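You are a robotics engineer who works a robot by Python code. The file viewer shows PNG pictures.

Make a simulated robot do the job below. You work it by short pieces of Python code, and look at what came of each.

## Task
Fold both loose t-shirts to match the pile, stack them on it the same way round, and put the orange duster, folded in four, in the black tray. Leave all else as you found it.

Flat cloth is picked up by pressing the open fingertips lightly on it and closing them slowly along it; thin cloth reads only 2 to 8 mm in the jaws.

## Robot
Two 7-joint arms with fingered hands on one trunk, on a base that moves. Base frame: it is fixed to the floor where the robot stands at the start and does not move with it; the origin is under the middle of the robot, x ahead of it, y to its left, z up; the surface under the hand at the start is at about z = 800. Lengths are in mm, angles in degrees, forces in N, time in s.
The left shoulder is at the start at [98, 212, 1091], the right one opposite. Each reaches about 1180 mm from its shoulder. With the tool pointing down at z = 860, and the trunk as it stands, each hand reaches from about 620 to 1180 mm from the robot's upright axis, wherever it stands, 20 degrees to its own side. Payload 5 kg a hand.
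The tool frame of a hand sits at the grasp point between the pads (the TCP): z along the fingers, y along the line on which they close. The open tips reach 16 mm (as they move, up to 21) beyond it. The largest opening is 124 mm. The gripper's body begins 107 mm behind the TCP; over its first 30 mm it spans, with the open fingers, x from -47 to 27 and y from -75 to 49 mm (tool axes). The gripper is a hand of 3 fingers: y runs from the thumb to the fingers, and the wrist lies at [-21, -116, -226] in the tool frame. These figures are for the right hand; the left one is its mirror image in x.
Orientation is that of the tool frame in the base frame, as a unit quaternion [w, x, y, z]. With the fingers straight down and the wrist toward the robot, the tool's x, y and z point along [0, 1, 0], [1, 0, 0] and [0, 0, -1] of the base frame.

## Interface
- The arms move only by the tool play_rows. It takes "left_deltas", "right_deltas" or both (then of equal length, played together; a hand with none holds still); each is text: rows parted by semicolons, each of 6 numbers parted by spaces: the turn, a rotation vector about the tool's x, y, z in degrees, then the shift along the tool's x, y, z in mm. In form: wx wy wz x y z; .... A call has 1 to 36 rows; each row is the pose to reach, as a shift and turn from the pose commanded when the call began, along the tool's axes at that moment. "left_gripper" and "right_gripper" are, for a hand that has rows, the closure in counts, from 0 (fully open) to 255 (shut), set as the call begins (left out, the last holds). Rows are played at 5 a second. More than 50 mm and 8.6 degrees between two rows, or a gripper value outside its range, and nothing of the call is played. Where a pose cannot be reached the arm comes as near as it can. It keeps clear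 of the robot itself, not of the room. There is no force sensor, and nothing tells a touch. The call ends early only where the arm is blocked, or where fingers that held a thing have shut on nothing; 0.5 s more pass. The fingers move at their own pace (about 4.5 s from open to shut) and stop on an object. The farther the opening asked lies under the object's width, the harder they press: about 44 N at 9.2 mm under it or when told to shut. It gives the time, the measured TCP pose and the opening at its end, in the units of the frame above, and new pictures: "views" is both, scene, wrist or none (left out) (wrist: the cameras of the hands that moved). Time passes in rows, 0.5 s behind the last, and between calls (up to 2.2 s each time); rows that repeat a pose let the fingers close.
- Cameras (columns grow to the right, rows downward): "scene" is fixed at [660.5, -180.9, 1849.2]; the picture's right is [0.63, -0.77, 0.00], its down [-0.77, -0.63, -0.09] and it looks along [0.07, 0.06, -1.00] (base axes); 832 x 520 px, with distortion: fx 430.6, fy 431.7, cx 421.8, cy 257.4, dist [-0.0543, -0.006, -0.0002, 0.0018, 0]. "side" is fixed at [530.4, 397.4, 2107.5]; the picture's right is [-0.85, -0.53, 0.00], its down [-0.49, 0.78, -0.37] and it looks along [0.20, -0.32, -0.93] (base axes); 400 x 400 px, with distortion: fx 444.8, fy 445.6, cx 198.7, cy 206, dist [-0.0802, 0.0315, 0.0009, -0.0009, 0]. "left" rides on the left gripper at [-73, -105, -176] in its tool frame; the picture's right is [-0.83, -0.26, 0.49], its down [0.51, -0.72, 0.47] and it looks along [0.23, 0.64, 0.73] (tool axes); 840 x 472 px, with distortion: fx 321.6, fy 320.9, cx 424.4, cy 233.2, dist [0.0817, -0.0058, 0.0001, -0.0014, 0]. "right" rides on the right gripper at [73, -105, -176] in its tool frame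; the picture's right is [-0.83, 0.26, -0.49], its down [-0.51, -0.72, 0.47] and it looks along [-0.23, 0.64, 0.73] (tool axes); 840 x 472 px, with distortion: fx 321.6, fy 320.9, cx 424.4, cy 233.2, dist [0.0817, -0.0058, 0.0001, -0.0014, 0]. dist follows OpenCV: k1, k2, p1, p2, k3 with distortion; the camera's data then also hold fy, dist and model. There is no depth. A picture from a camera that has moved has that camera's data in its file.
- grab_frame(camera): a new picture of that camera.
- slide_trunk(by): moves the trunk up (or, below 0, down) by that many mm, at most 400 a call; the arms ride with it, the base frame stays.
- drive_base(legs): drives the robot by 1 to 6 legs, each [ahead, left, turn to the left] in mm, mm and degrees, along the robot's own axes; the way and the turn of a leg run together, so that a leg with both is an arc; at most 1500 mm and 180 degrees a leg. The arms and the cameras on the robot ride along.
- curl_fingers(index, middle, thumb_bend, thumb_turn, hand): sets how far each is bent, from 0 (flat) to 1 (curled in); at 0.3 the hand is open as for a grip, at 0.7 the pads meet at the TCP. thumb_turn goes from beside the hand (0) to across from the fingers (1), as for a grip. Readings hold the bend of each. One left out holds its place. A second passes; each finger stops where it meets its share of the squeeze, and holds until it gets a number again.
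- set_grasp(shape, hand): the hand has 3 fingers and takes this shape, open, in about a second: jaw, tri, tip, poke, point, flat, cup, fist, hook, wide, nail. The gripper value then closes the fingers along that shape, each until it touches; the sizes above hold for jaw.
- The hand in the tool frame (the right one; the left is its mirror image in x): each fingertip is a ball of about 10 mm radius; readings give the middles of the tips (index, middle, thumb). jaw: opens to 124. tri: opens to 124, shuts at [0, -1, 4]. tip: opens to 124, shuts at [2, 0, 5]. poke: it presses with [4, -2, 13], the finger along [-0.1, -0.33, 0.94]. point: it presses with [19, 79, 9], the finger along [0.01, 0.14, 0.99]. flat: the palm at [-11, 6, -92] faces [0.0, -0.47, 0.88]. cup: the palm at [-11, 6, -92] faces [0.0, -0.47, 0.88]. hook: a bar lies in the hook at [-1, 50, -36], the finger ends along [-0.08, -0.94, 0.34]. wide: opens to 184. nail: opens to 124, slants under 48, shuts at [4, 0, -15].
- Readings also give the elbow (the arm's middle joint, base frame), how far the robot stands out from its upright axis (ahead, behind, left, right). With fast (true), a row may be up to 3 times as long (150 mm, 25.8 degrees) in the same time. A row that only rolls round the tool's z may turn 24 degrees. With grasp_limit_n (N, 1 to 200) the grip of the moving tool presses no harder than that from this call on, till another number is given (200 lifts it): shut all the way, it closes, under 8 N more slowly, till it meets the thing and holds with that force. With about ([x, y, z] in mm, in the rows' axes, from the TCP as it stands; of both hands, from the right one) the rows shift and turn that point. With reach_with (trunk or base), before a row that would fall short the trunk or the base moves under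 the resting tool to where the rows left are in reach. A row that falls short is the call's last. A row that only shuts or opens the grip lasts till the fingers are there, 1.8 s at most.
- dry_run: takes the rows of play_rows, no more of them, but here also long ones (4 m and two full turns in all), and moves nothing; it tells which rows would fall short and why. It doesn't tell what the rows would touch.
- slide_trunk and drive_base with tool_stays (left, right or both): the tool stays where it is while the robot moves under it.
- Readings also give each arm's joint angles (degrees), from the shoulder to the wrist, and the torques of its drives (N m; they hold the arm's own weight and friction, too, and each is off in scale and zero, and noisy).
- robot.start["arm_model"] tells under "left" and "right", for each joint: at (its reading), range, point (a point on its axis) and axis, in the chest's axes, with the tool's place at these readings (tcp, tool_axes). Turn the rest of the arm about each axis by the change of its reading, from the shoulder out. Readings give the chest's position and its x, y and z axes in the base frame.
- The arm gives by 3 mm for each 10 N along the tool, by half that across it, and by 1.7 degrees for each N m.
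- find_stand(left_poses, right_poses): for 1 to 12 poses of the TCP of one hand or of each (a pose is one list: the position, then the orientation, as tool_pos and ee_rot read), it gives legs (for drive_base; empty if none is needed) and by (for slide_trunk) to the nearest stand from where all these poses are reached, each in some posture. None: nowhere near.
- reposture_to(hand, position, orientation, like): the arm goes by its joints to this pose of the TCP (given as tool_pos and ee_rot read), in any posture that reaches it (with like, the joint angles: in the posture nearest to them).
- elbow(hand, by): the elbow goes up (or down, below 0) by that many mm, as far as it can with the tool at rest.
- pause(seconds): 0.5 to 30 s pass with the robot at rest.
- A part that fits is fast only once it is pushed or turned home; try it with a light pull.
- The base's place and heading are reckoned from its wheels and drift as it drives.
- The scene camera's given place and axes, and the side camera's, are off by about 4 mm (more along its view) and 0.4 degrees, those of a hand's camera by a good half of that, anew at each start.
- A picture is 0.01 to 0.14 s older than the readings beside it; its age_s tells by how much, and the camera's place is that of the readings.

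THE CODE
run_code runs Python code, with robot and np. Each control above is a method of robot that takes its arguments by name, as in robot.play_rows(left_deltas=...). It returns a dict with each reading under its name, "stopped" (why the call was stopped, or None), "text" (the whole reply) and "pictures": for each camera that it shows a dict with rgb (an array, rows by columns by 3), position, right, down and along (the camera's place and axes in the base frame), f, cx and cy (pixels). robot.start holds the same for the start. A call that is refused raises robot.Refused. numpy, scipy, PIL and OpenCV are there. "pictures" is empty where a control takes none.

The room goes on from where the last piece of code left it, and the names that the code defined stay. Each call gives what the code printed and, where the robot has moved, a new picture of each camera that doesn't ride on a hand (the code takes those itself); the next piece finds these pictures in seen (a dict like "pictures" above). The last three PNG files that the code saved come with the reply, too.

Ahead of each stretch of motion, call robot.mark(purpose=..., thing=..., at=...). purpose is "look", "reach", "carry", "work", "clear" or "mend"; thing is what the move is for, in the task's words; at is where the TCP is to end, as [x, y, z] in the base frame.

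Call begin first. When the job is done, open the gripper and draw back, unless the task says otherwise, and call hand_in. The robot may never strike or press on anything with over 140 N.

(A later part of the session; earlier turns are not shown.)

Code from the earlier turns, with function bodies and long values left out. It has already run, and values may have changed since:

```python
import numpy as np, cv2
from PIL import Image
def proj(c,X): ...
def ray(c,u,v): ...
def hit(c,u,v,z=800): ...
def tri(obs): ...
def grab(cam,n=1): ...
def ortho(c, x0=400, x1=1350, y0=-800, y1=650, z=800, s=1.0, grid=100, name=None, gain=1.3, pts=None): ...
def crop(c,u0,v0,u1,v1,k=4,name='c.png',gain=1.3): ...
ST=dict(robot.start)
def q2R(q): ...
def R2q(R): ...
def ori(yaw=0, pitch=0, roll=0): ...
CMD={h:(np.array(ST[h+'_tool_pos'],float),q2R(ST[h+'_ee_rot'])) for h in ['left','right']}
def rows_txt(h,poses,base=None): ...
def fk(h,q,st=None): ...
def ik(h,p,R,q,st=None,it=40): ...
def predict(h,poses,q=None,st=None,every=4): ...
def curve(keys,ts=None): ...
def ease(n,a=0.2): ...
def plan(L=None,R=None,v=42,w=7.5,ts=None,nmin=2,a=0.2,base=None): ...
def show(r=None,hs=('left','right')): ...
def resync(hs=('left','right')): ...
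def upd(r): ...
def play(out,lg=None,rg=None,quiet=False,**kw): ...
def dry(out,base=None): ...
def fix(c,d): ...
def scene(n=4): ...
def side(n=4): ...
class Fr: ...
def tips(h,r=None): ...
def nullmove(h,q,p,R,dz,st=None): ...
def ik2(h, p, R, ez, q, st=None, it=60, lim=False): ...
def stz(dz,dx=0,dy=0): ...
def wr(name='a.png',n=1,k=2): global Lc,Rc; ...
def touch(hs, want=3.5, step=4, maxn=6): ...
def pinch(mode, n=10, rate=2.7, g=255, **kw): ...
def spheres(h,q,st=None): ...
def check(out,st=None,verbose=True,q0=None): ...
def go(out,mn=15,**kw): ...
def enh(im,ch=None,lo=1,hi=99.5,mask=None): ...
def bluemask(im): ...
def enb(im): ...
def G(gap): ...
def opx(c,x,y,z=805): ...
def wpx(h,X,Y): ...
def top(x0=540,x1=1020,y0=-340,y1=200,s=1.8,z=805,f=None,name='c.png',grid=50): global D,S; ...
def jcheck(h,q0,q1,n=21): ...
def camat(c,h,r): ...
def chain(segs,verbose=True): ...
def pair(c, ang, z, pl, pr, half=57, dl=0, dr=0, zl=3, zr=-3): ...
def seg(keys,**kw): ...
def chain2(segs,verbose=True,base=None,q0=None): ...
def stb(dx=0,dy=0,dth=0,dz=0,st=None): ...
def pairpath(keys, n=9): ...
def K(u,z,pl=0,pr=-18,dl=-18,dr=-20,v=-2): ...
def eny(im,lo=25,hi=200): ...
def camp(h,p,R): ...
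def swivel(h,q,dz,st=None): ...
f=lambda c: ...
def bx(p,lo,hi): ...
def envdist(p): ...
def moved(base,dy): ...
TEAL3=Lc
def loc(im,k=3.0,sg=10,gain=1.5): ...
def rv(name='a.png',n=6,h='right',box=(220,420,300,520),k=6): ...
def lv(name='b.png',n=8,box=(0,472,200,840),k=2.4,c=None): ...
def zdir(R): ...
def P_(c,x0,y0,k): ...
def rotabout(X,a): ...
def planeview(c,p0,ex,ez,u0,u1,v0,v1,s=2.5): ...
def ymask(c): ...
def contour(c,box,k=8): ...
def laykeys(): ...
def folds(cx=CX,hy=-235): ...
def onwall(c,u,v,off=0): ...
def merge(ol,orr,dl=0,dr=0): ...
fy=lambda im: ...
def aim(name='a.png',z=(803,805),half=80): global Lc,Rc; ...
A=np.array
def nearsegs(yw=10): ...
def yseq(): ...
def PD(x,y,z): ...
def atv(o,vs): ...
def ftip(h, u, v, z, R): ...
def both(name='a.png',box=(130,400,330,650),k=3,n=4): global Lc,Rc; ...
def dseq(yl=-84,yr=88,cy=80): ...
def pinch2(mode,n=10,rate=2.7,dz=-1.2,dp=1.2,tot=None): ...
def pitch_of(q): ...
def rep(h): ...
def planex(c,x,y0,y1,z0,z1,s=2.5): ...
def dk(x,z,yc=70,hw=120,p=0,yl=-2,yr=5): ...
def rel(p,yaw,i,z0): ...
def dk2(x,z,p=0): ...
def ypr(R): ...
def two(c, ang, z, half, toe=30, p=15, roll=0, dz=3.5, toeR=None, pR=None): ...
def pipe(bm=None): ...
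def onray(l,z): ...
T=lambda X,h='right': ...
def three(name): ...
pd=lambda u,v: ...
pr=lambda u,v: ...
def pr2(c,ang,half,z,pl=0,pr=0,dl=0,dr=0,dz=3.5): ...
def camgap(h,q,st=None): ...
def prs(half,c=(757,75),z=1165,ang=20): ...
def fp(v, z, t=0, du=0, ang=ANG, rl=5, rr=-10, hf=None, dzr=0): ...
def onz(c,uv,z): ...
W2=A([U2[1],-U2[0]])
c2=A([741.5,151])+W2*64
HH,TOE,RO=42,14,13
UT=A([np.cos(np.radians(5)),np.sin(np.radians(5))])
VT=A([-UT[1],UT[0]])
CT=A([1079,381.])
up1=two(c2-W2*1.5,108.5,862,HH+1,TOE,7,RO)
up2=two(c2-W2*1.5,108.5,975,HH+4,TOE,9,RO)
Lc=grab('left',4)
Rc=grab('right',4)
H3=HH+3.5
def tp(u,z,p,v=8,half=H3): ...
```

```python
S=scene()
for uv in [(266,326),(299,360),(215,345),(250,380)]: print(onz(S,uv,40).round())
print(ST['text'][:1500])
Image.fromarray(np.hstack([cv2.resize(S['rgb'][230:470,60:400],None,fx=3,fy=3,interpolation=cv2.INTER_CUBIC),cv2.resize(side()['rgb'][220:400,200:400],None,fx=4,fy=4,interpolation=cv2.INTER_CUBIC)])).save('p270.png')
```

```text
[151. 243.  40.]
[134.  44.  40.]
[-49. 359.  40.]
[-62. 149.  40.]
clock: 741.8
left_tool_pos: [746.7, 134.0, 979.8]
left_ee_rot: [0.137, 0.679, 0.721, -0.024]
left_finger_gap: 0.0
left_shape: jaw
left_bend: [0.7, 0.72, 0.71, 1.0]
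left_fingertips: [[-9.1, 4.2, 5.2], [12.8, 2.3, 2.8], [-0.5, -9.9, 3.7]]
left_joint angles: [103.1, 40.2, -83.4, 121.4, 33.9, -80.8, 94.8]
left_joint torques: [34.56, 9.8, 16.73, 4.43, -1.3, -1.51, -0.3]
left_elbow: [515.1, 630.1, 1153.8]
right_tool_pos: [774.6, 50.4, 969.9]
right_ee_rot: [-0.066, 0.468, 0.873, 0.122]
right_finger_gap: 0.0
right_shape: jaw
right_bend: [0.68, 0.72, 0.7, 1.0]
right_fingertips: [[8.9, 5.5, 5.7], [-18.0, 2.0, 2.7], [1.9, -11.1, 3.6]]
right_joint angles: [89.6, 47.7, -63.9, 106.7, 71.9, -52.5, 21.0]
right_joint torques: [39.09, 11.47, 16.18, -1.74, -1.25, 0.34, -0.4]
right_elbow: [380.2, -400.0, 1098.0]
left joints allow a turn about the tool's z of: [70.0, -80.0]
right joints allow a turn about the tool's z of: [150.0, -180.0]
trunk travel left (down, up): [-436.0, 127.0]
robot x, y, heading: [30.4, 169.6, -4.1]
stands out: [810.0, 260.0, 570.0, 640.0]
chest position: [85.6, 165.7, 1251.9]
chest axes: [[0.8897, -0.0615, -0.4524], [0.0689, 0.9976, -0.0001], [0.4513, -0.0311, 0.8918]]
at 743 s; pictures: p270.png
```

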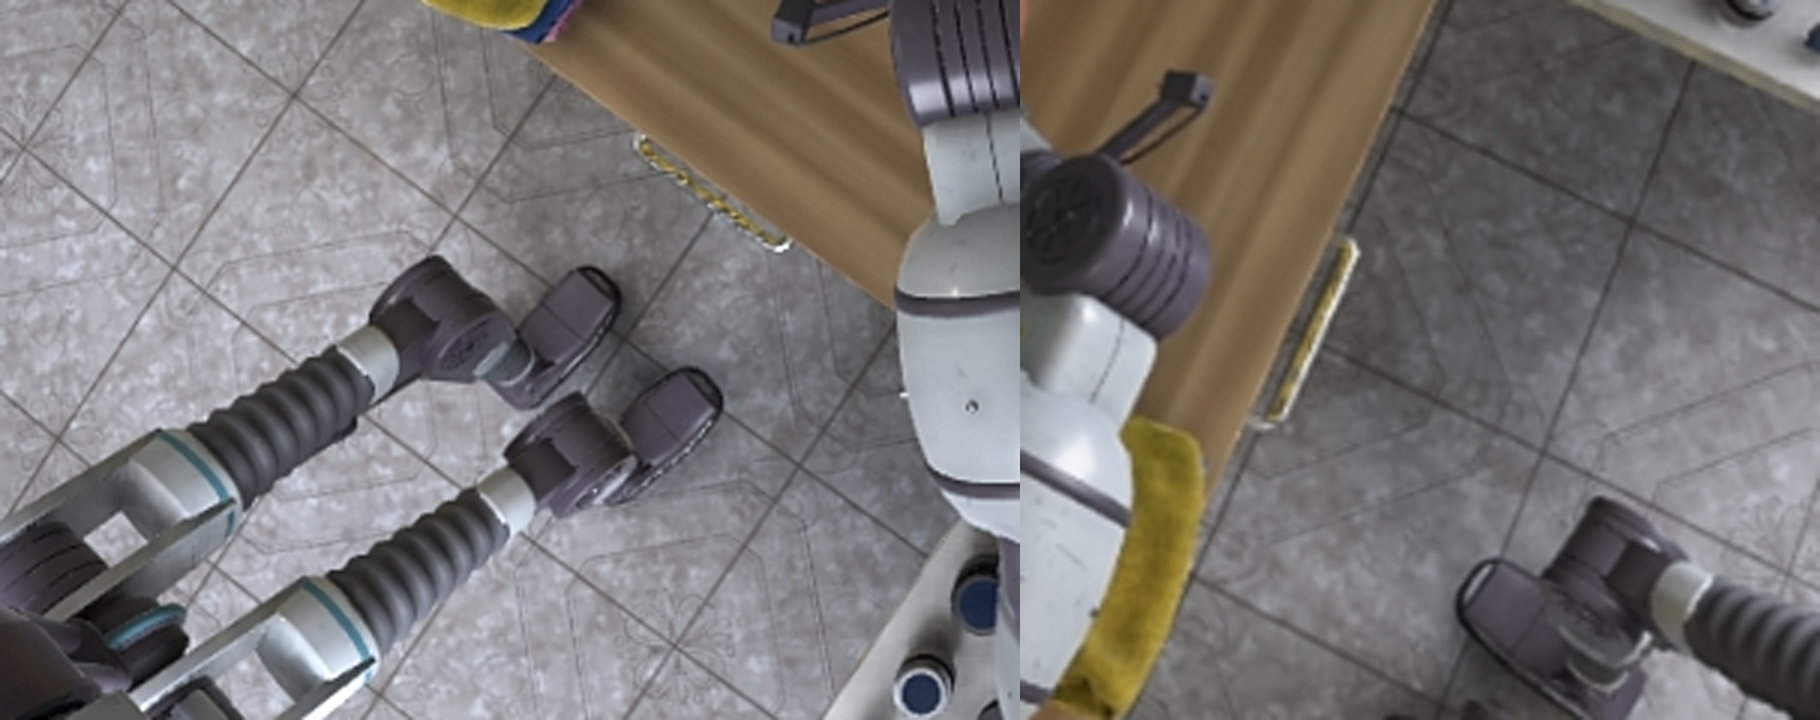

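```python
def tp(u,z,p,v=12,half=H3,ang=93): return two(CT+UT*u+VT*v,ang,z,half,TOE,p,RO)
for bm in [(90,190),(100,230),(110,260)]:
    st=stb(bm[0],bm[1],0,0); sh=A(st['chest position'])-A(ST['chest position']); print(bm,sh.round())
    b={h:(CMD[h][0]+sh,CMD[h][1]) for h in CMD}
    o=plan(base=b,**seg([tp(-175,950,16),tp(-130,915,24),tp(-80,888,28),tp(-30,866,30),tp(15,845,28),tp(50,830,26)],v=20))
    print(check(o,st=st))
```

```text
(90, 190) [ 90. 190.   0.]
clear: [('left palm-ltable', (30, 24)), ('right wrist-towelG', (37, 24)), ('Lcam-Rcam', (41, 3)), ('right palm-towelG', (48, 15)), ('left palm-towelG', (55, 15))]
  end left [ 97.  37. -89.  73.  21. -20.  76.] elb [ 602.  801. 1103.]
  end right [ 91.  19. -77.  60.  45. -19.  38.] elb [ 592.   -5. 1049.]
30
(100, 230) [100. 230.   0.]
clear: [('left palm-ltable', (30, 22)), ('right wrist-towelG', (37, 22)), ('Lcam-Rcam', (45, 0)), ('right palm-towelG', (48, 13)), ('left palm-bwall', (56, 22))]
  end left [ 96.  35. -89.  75.  18. -24.  79.] elb [ 618.  826. 1097.]
  end right [ 91.  23. -77.  63.  47. -18.  35.] elb [5.880e+02 1.000e+00 1.049e+03]
30
(110, 260) [110. 260.   0.]
clear: [('left palm-ltable', (30, 22)), ('right wrist-towelG', (37, 22)), ('Lcam-Rcam', (46, 1)), ('right palm-towelG', (48, 13)), ('left palm-bwall', (56, 22))]
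  end left [ 96.  34. -88.  76.  15. -27.  82.] elb [ 633.  844. 1092.]
  end right [ 90.  26. -76.  66.  49. -18.  33.] elb [ 585.    5. 1049.]
30
at 743 s; pictures: none, as the robot has not moved
```

```python
robot.mark(purpose='carry',thing='orange duster',at=[float(v) for v in tp(50,830,26)[1][0]])
r=robot.drive_base(legs=[[84,226,0]]); upd(r); print(r['stopped'],r['robot x, y, heading']); resync(['left','right']); show()
Lc=grab('left',4);Rc=grab('right',4)
Image.fromarray(np.vstack([loc(Lc['rgb'],1,40,1.2),loc(Rc['rgb'],1,40,1.2)])).save('p271.png')
```

```text
None [130.4, 385.9, -4.2]
left pos [846.6 350.8 979.7] err [0. 0. 0.] rerr [0. 0. 0.] gap 0.0 elb [ 615.  848. 1154.]
   tips [[-9.1, 4.2, 5.2], [12.8, 2.3, 2.8], [-0.5, -9.9, 3.7]] z [977.4 974.5 974.7] q [103.  40. -84. 122.  33. -81.  95.] tq [34.89, 9.44, 16.48, 4.9, -1.4, -1.52, -0.25]
right pos [874.6 266.9 970.1] err [0. 0. 0.] rerr [0. 0. 0.] gap 0.0 elb [ 478. -182. 1098.]
   tips [[8.9, 5.5, 5.7], [-18.0, 2.0, 2.7], [1.2, -10.3, 3.0]] z [967.5 963.7 965.9] q [ 90.  48. -64. 107.  72. -52.  21.] tq [39.47, 11.78, 16.3, -1.99, -1.38, 0.52, -0.42]
at 747 s; pictures: scene, side, p271.png
```

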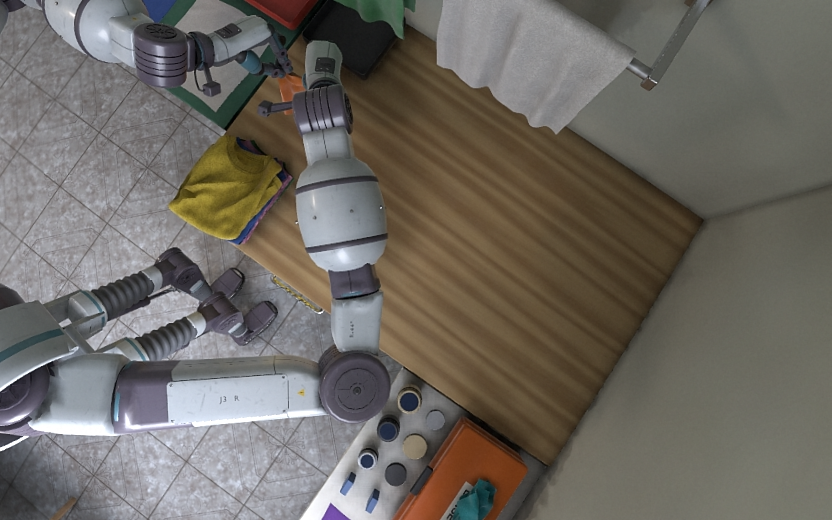

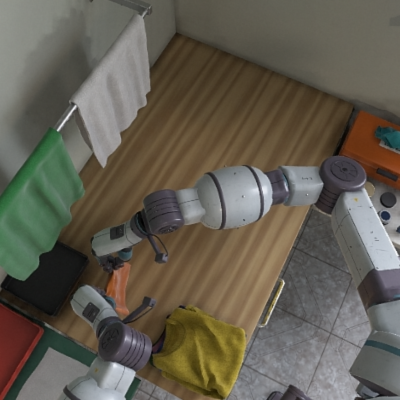

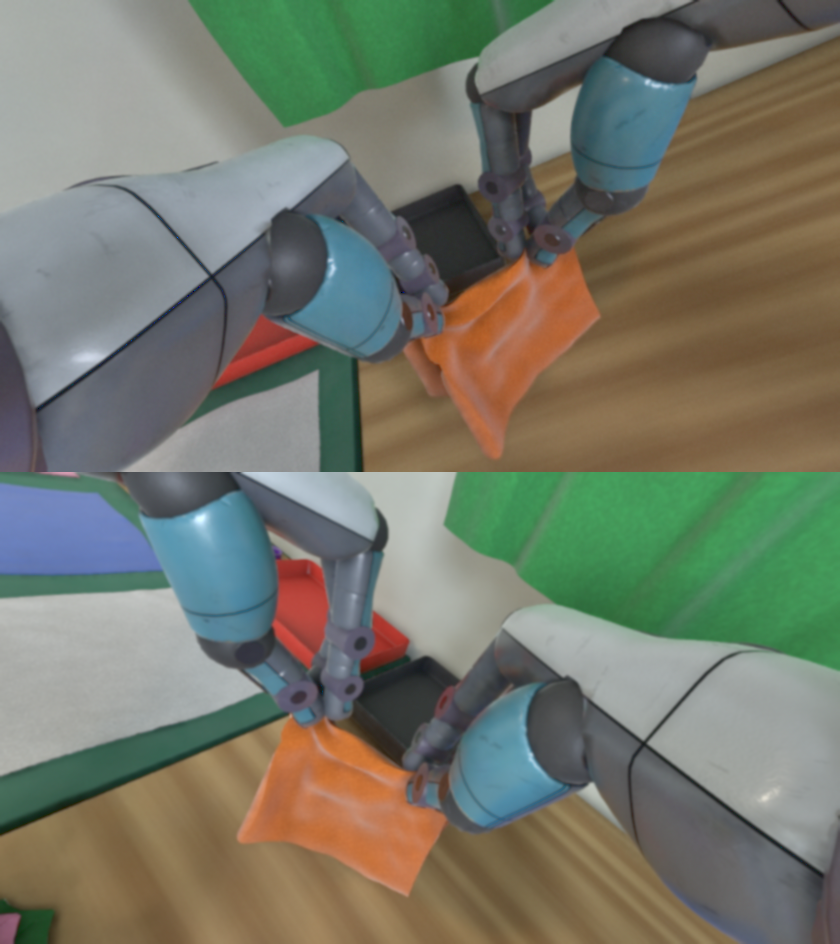

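```python
cs=[(977,470),(995,275),(1180,290),(1162,487)]
Image.fromarray(np.hstack([loc(ortho(c,920,1240,220,560,z=830,s=2.0,grid=50,pts=cs),1,40,1.3) for c in (Lc,Rc,side())])).save('p272.png')
```

```text
at 747 s; pictures: none, as the robot has not moved
```

View /workdir/runs/start0/p272.png

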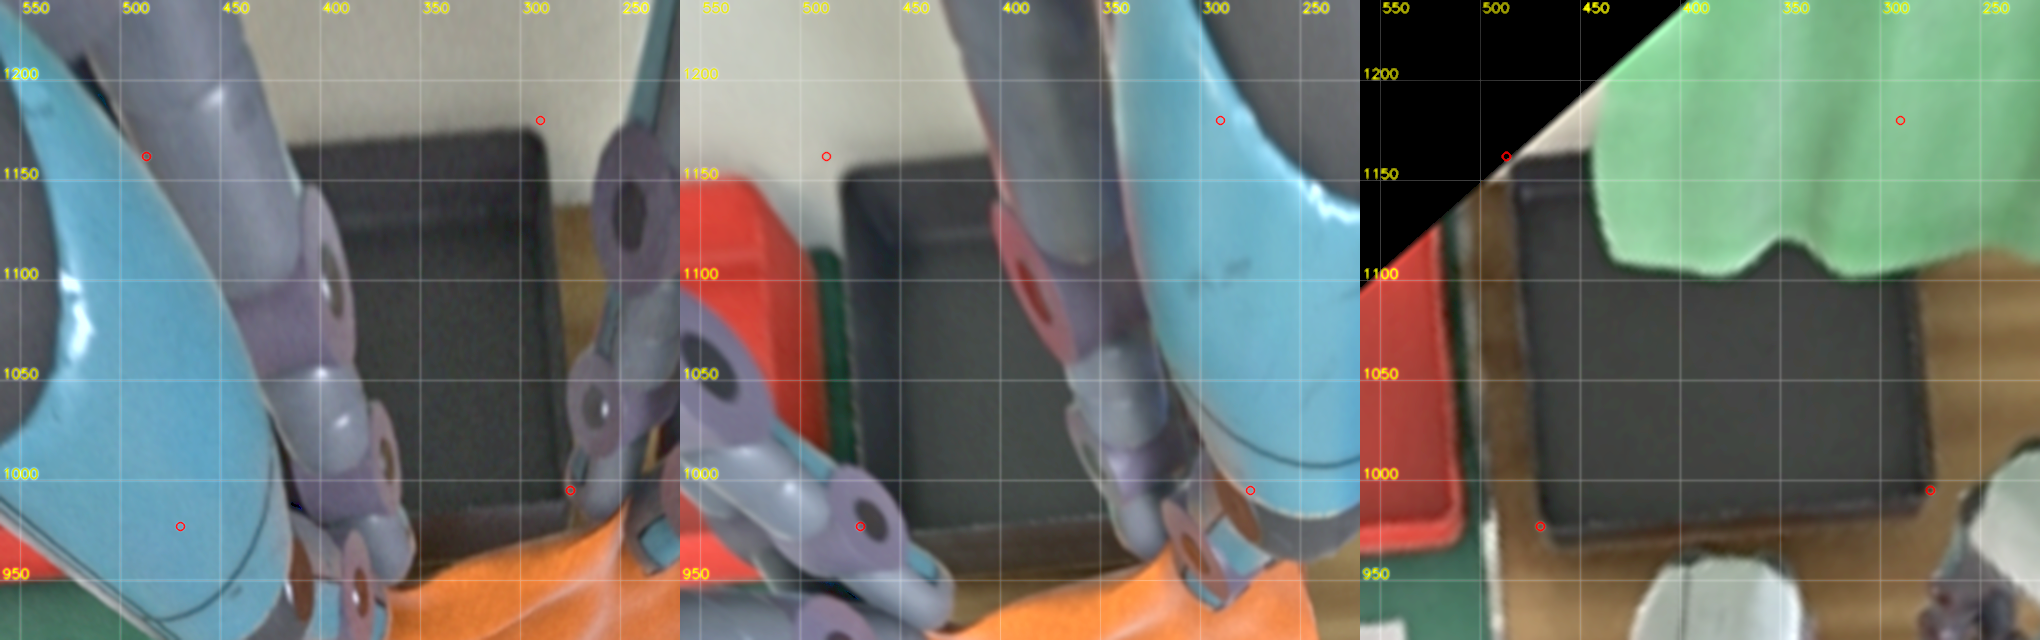

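```python
CT=A([1076,379.])
go(plan(**seg([tp(-170,950,16),tp(-125,918,24),tp(-75,892,28),tp(-25,872,30),tp(12,856,29)],v=16)))
Lc=grab('left',4);Rc=grab('right',4)
Image.fromarray(np.hstack([loc(cv2.resize(im,None,fx=2.0,fy=2.0,interpolation=cv2.INTER_CUBIC),1,30,1.3) for im in (Lc['rgb'][130:472,340:790],Rc['rgb'][130:472,50:500])])).save('p273.png')
top(900,1200,220,540,2.2,815,name='p274.png')
```

```text
clear: [('right palm-towelG', (43, 16)), ('Lcam-Rcam', (44, 2)), ('left palm-towelG', (50, 17)), ('left palm-ltable', (53, 24)), ('right wrist-towelG', (55, 24))]
  end left [ 92.  41. -83.  85.  10. -29.  82.] elb [ 590.  853. 1086.]
  end right [ 85.  27. -68.  75.  34. -24.  42.] elb [ 555.  -40. 1017.]
t 752.2 rows 25
left pos [1084.6  436.2  860.5] err [ 0.1 -1.2  1. ] rerr [-0.3 -0.1 -0.1] gap 0.0 elb [ 590.  853. 1083.]
   tips [[-9.1, 2.8, 5.0], [12.8, 2.3, 2.8], [-0.5, -9.9, 3.7]] z [859.4 856.7 852.6] q [ 92.  40. -83.  86.  10. -29.  82.] tq [39.5, 13.24, 18.66, 6.15, -1.22, -0.48, -0.1]
right pos [1089.2  350.2  852.1] err [-0.1  3.6 -0.4] rerr [ 0.1 -0.1  0.1] gap 0.0 elb [ 555.  -36. 1014.]
   tips [[8.9, 5.5, 5.7], [-17.2, -0.2, 2.9], [1.4, -9.8, 4.1]] z [851.6 846.2 844.1] q [ 84.  26. -68.  76.  34. -24.  42.] tq [47.1, 5.97, 15.36, 3.7, -0.52, 0.79, -0.06]
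at 752 s; pictures: scene, side, p273.png, p274.png
```

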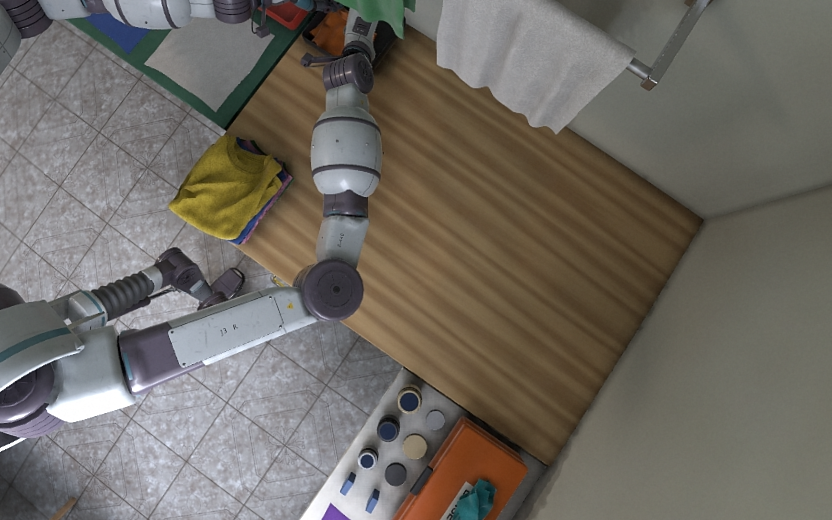

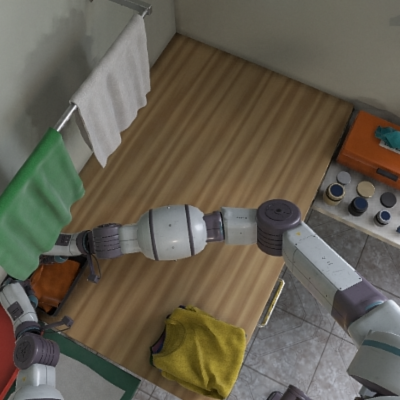

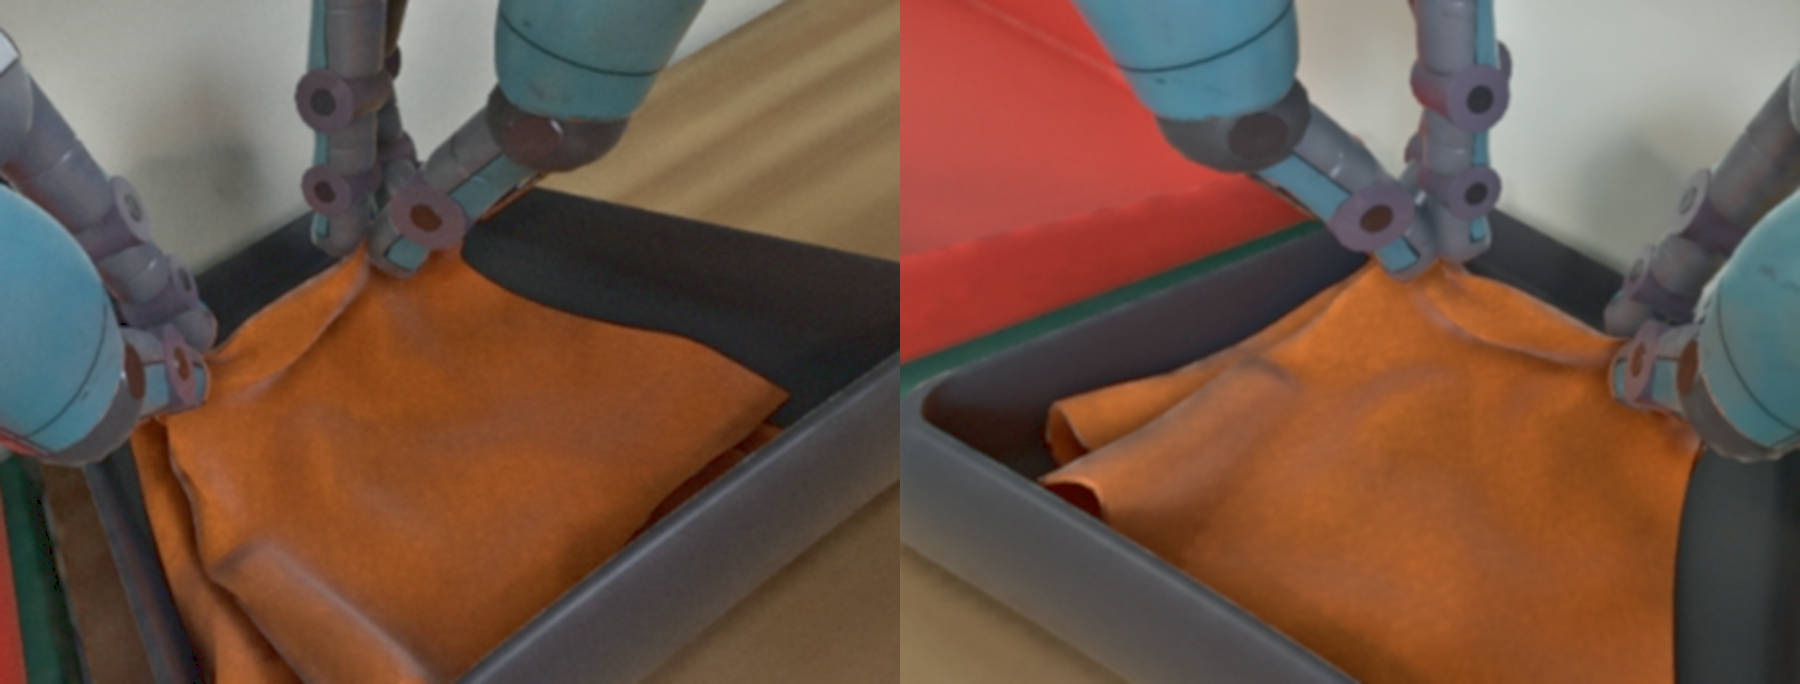

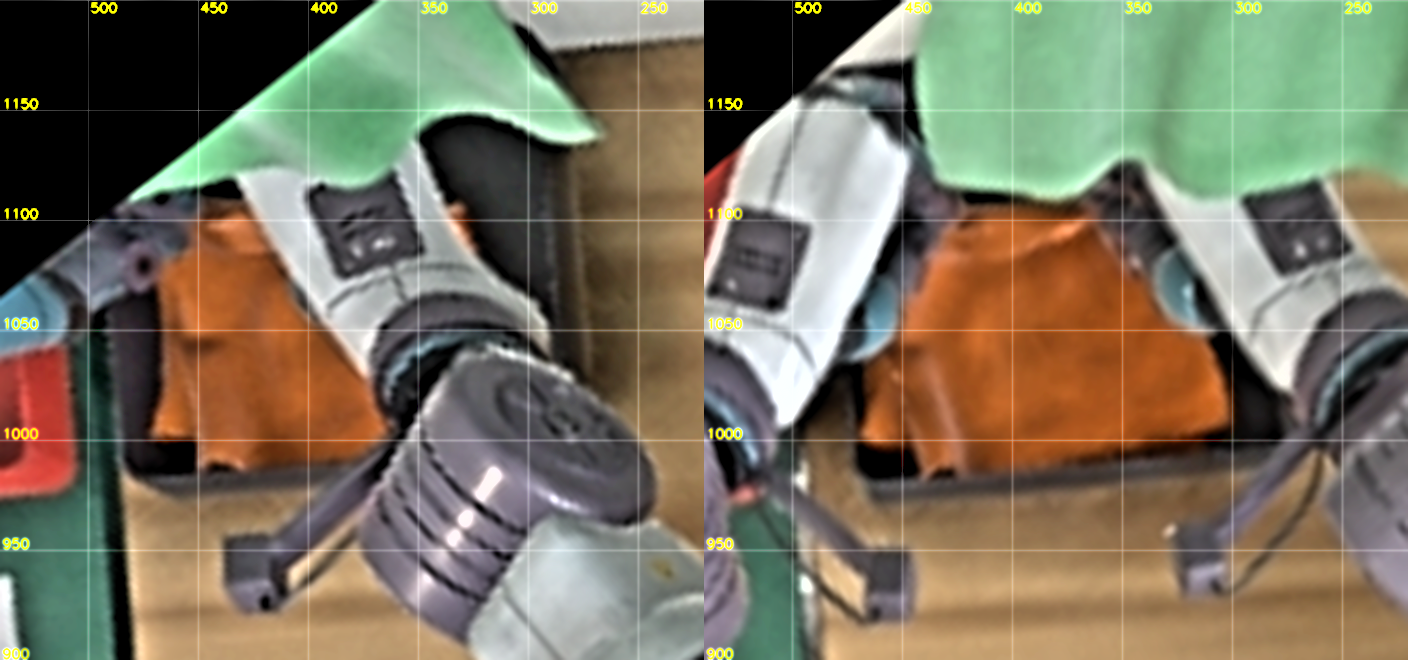

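```python
go(plan(**seg([tp(34,843,27,v=8,half=H3-1),tp(50,830,25,v=6,half=H3-1.5)],v=8)))
Lc=grab('left',4);Rc=grab('right',4)
Image.fromarray(np.hstack([loc(cv2.resize(im,None,fx=2.0,fy=2.0,interpolation=cv2.INTER_CUBIC),1,30,1.3) for im in (Lc['rgb'][130:472,340:790],Rc['rgb'][130:472,50:500])])).save('p275.png')
top(900,1200,220,540,2.2,810,name='p276.png')
```

```text
clear: [('left palm-ltable', (32, 6)), ('right wrist-towelG', (34, 6)), ('right palm-towelG', (55, 0)), ('left palm-bwall', (57, 6)), ('Lcam-Rcam', (62, 6))]
  end left [ 97.  36. -89.  75.  20. -24.  78.] elb [ 619.  817. 1100.]
  end right [ 91.  23. -76.  64.  48. -20.  34.] elb [ 588.   -7. 1048.]
t 754.2 rows 7
left pos [1123.6  433.   834.4] err [ 0.6 -0.3  0.9] rerr [ 0.  -0.4  0. ] gap 0.0 elb [ 619.  816. 1100.]
   tips [[-9.1, 2.8, 5.0], [12.8, 2.3, 2.8], [-0.5, -9.9, 3.7]] z [833.1 830.2 827.1] q [ 96.  36. -89.  75.  21. -24.  77.] tq [42.17, 10.86, 17.41, 4.28, -1.0, -0.29, -0.02]
right pos [1127.7  347.9  826.4] err [ 0.1  2.5 -0.1] rerr [-0.1  0.3 -0.1] gap 0.0 elb [ 589.   -6. 1050.]
   tips [[8.9, 5.5, 5.7], [-17.2, -0.2, 2.9], [1.4, -9.8, 4.1]] z [825.6 820.2 818.9] q [ 91.  22. -77.  63.  48. -19.  34.] tq [51.1, 3.21, 13.93, 1.73, -0.29, 0.89, 0.02]
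at 754 s; pictures: scene, side, p275.png, p276.png
```

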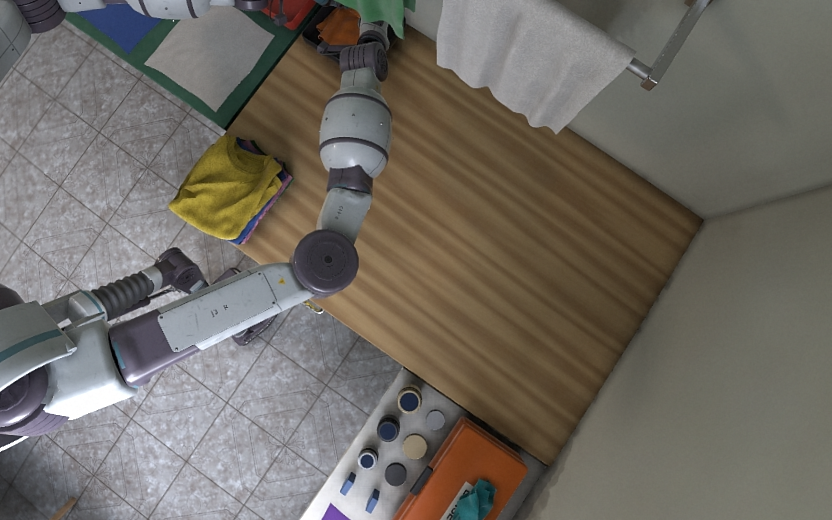

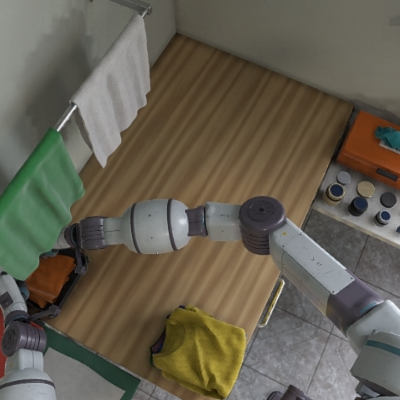

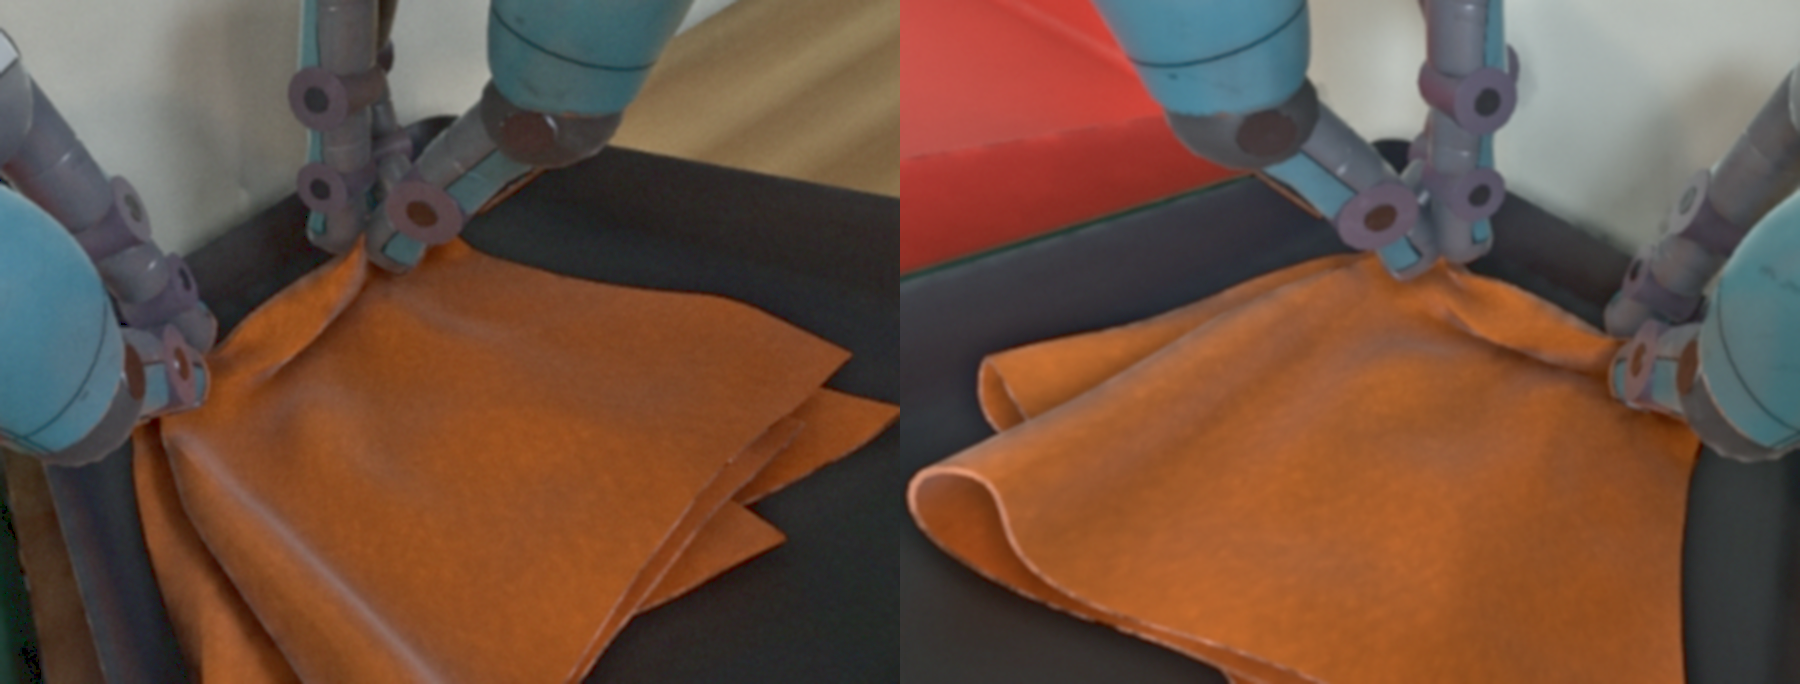

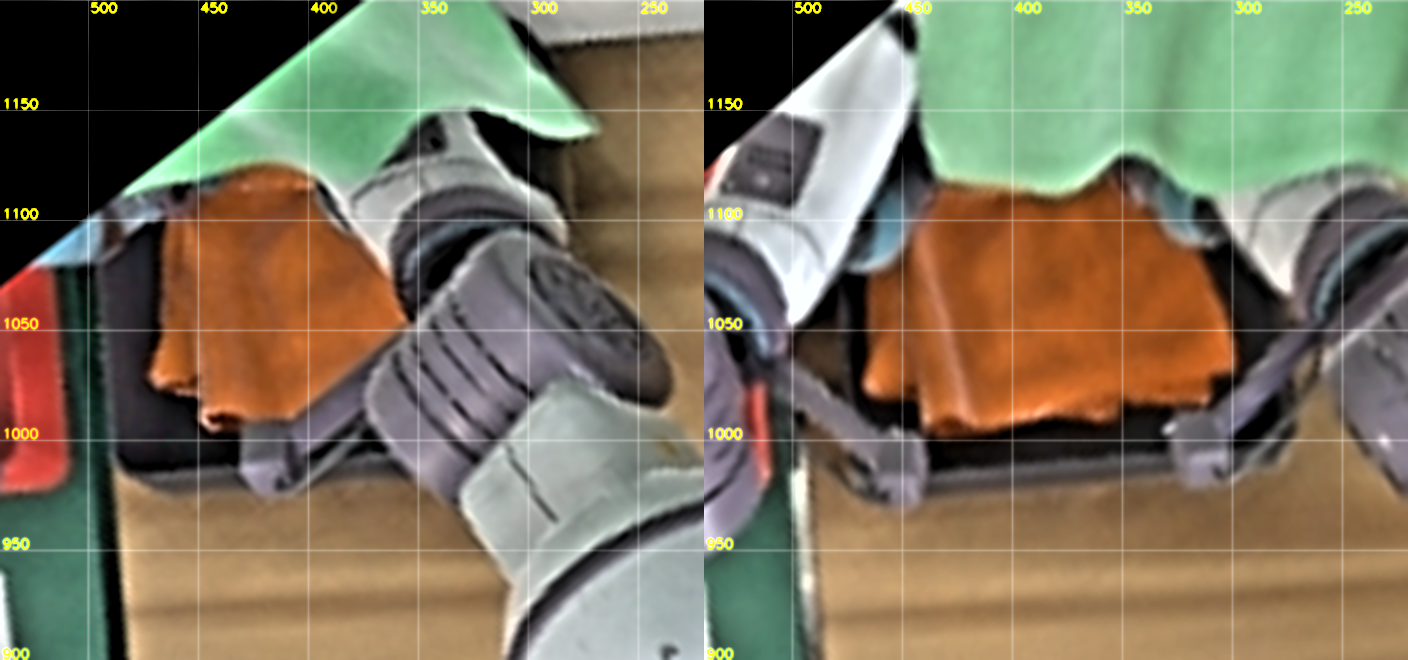

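```python
hh=H3-1.5
outs=chain2([seg([tp(49,832,26,v=6,half=hh)],nmin=5),seg([tp(53,845,28,v=6,half=hh),tp(48,860,32,v=6,half=hh+3),tp(0,876,32,v=4,half=hh+15),tp(-80,900,28,v=0,half=hh+40),tp(-170,945,22,v=-10,half=hh+65)],v=22)])
print(chain2.ms)
if min(chain2.ms)>=15:
    robot.mark(purpose='clear',thing='orange duster',at=[float(v) for v in outs[1]['right'][-1][0]])
    play({h:outs[0][h]+outs[1][h] for h in ('left','right')},lg=G(20),rg=G(20))
    Lc=grab('left',4);Rc=grab('right',4)
    Image.fromarray(np.hstack([loc(cv2.resize(im,None,fx=2.0,fy=2.0,interpolation=cv2.INTER_CUBIC),1,30,1.3) for im in (Lc['rgb'][100:442,340:790],Rc['rgb'][100:442,50:500])])).save('p277.png')
    top(900,1200,220,540,2.2,810,name='p278.png')
```

```text
clear: [('left palm-ltable', (32, 1)), ('right wrist-towelG', (34, 0)), ('left palm-bwall', (58, 0)), ('Lcam-Rcam', (62, 1)), ('right palm-bwall', (63, 0))]
  end left [ 95.  36. -87.  75.  18. -24.  78.] elb [ 615.  818. 1093.]
  end right [ 90.  23. -76.  64.  46. -19.  36.] elb [ 586.   -9. 1046.]
clear: [('right wrist-towelG', (32, 1)), ('right palm-towelG', (35, 8)), ('left palm-ltable', (37, 0)), ('left palm-towelG', (51, 6)), ('left palm-bwall', (59, 0))]
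  end left [ 95.  57. -82. 119.  23. -48.  79.] elb [ 517.  956. 1141.]
  end right [ 82.  50. -63. 110.  41. -41.  47.] elb [ 444. -192. 1065.]
[32, 32]
t 759.7 rows 23
left pos [902.3 464.  948.7] err [0.5 0.9 0.2] rerr [-0.  -0.2  0.2] gap 20.3 elb [ 517.  957. 1144.]
   tips [[-8.7, 19.8, 4.9], [15.1, 19.5, 4.9], [-0.2, -20.7, 3.8]] z [953.5 948.4 937.5] q [ 96.  57. -83. 119.  23. -47.  79.] tq [30.66, 10.04, 18.25, 7.28, -1.55, 0.67, 0.24]
right pos [914.1 245.8 942.8] err [0.9 0.4 1.3] rerr [-0.1 -0.3  0.1] gap 18.5 elb [ 445. -192. 1063.]
   tips [[8.3, 18.7, 4.9], [-16.4, 18.5, 4.6], [-0.4, -20.6, 4.0]] z [947.1 942.3 931.3] q [ 82.  50. -63. 110.  41. -41.  47.] tq [35.52, 8.02, 15.13, 2.95, -0.22, 1.47, 0.09]
at 760 s; pictures: scene, side, p277.png, p278.png
```

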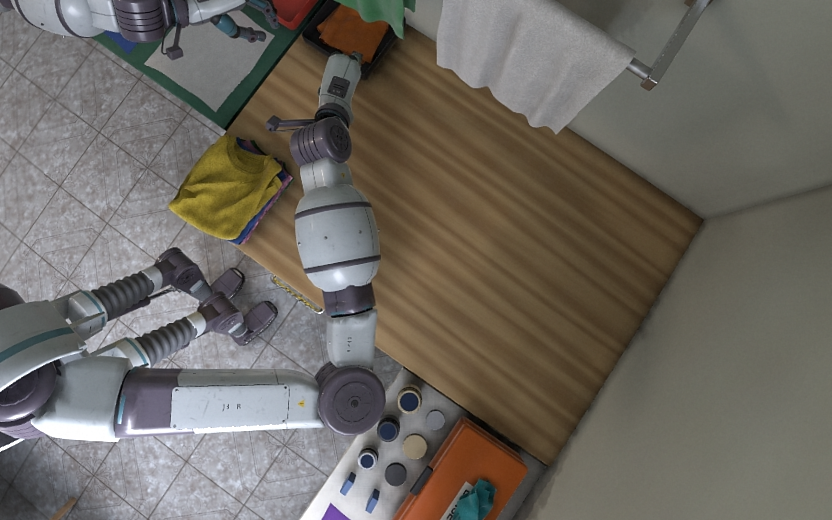

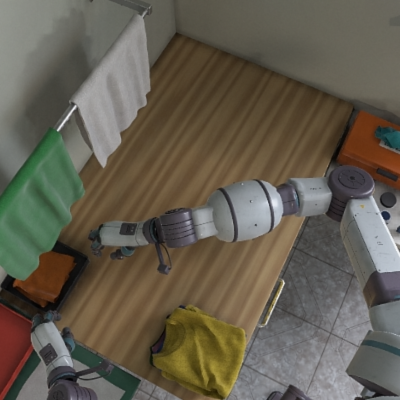

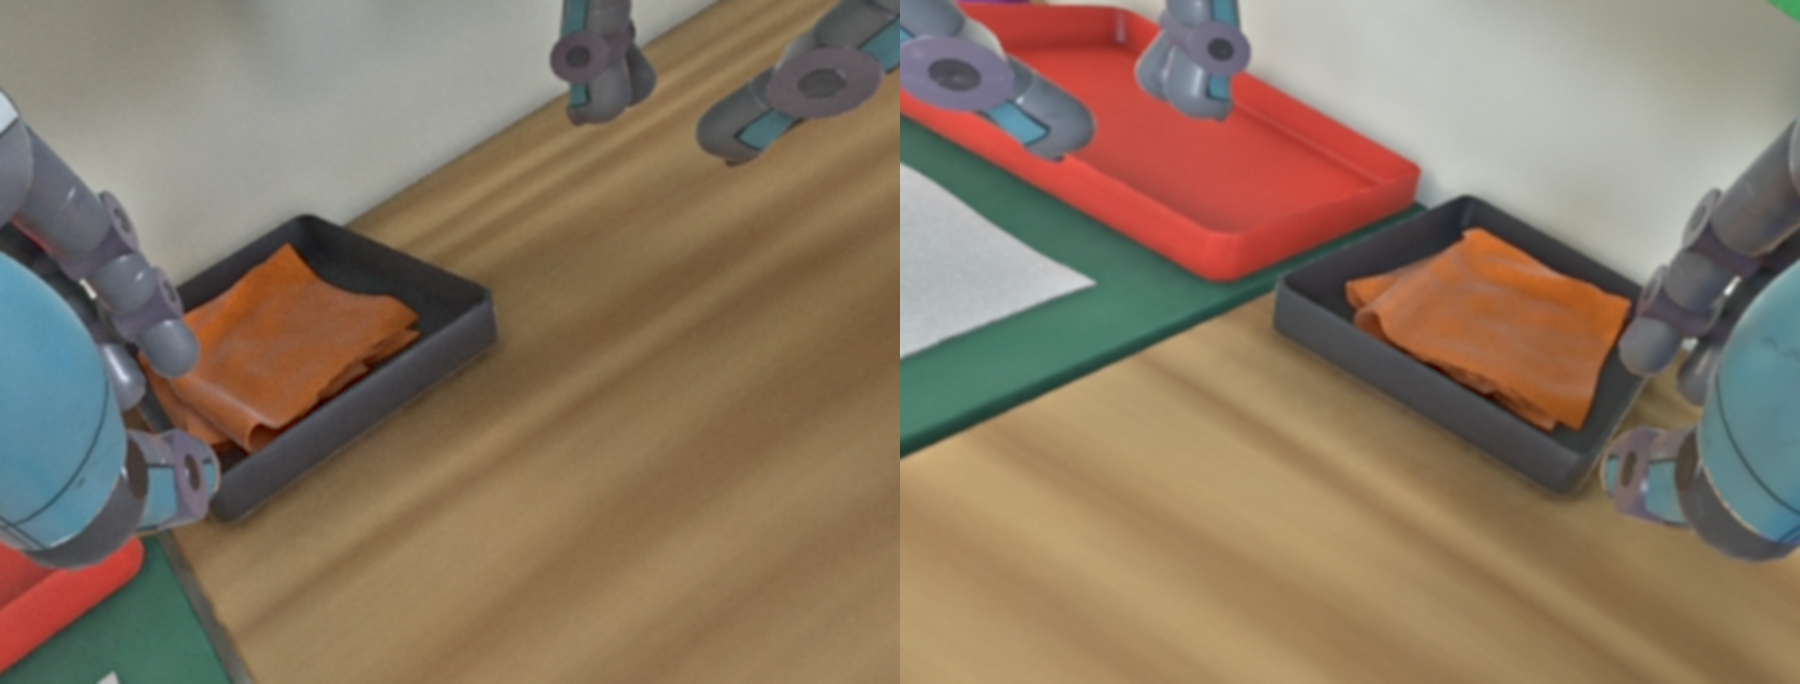

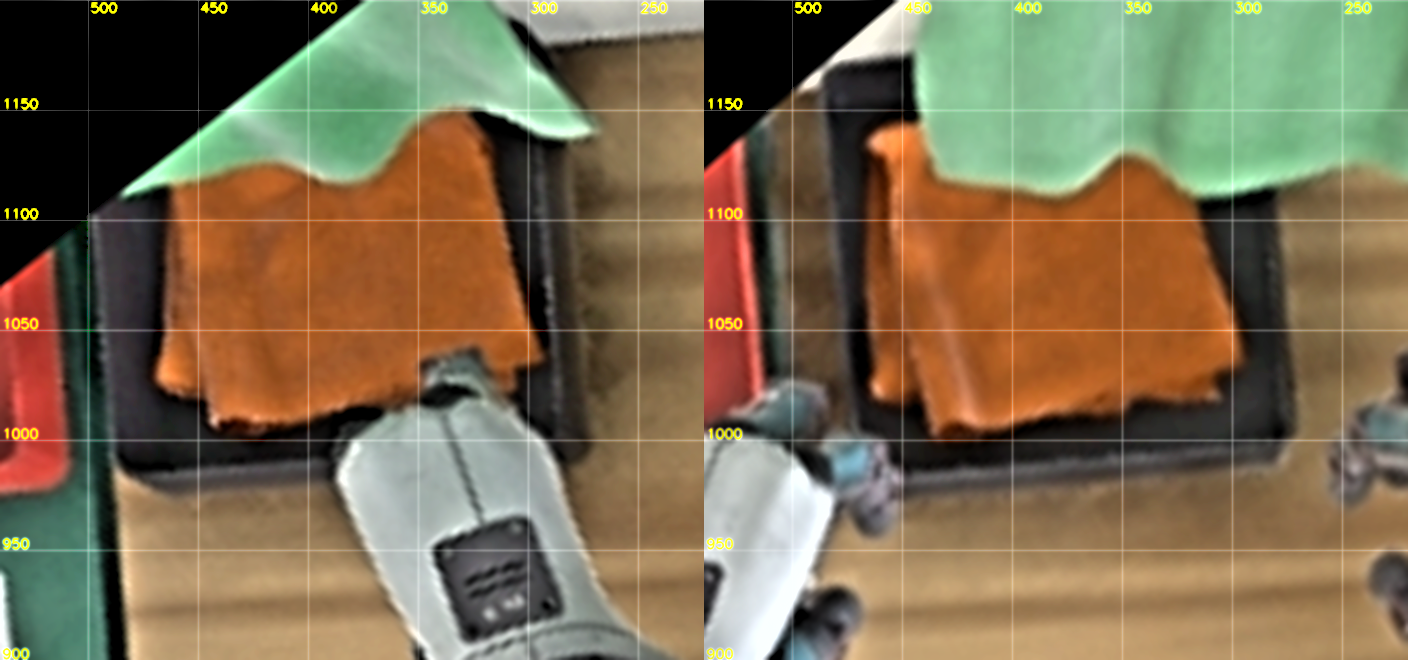

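```python
for n in ['TEAL_before','TEAL_after','TEAL3']:
    c=globals()[n]; print(n,type(c), c['position'] if isinstance(c,dict) else None)
Image.fromarray(np.vstack([loc(cv2.resize(globals()[n]['rgb'],None,fx=1.5,fy=1.5,interpolation=cv2.INTER_CUBIC),1,60,1.1) for n in ['TEAL_before','TEAL_after']])).save('p279.png')
Image.fromarray(loc(cv2.resize(TEAL3['rgb'],None,fx=2,fy=2,interpolation=cv2.INTER_CUBIC),1,60,1.1)).save('p280.png')
```

```text
TEAL_before <class 'dict'> [ 635.7  371.3 1176.5]
TEAL_after <class 'dict'> [ 636.1  370.6 1176.3]
TEAL3 <class 'dict'> [ 635.2  471.4 1176.5]
at 760 s; pictures: p279.png, p280.png
```

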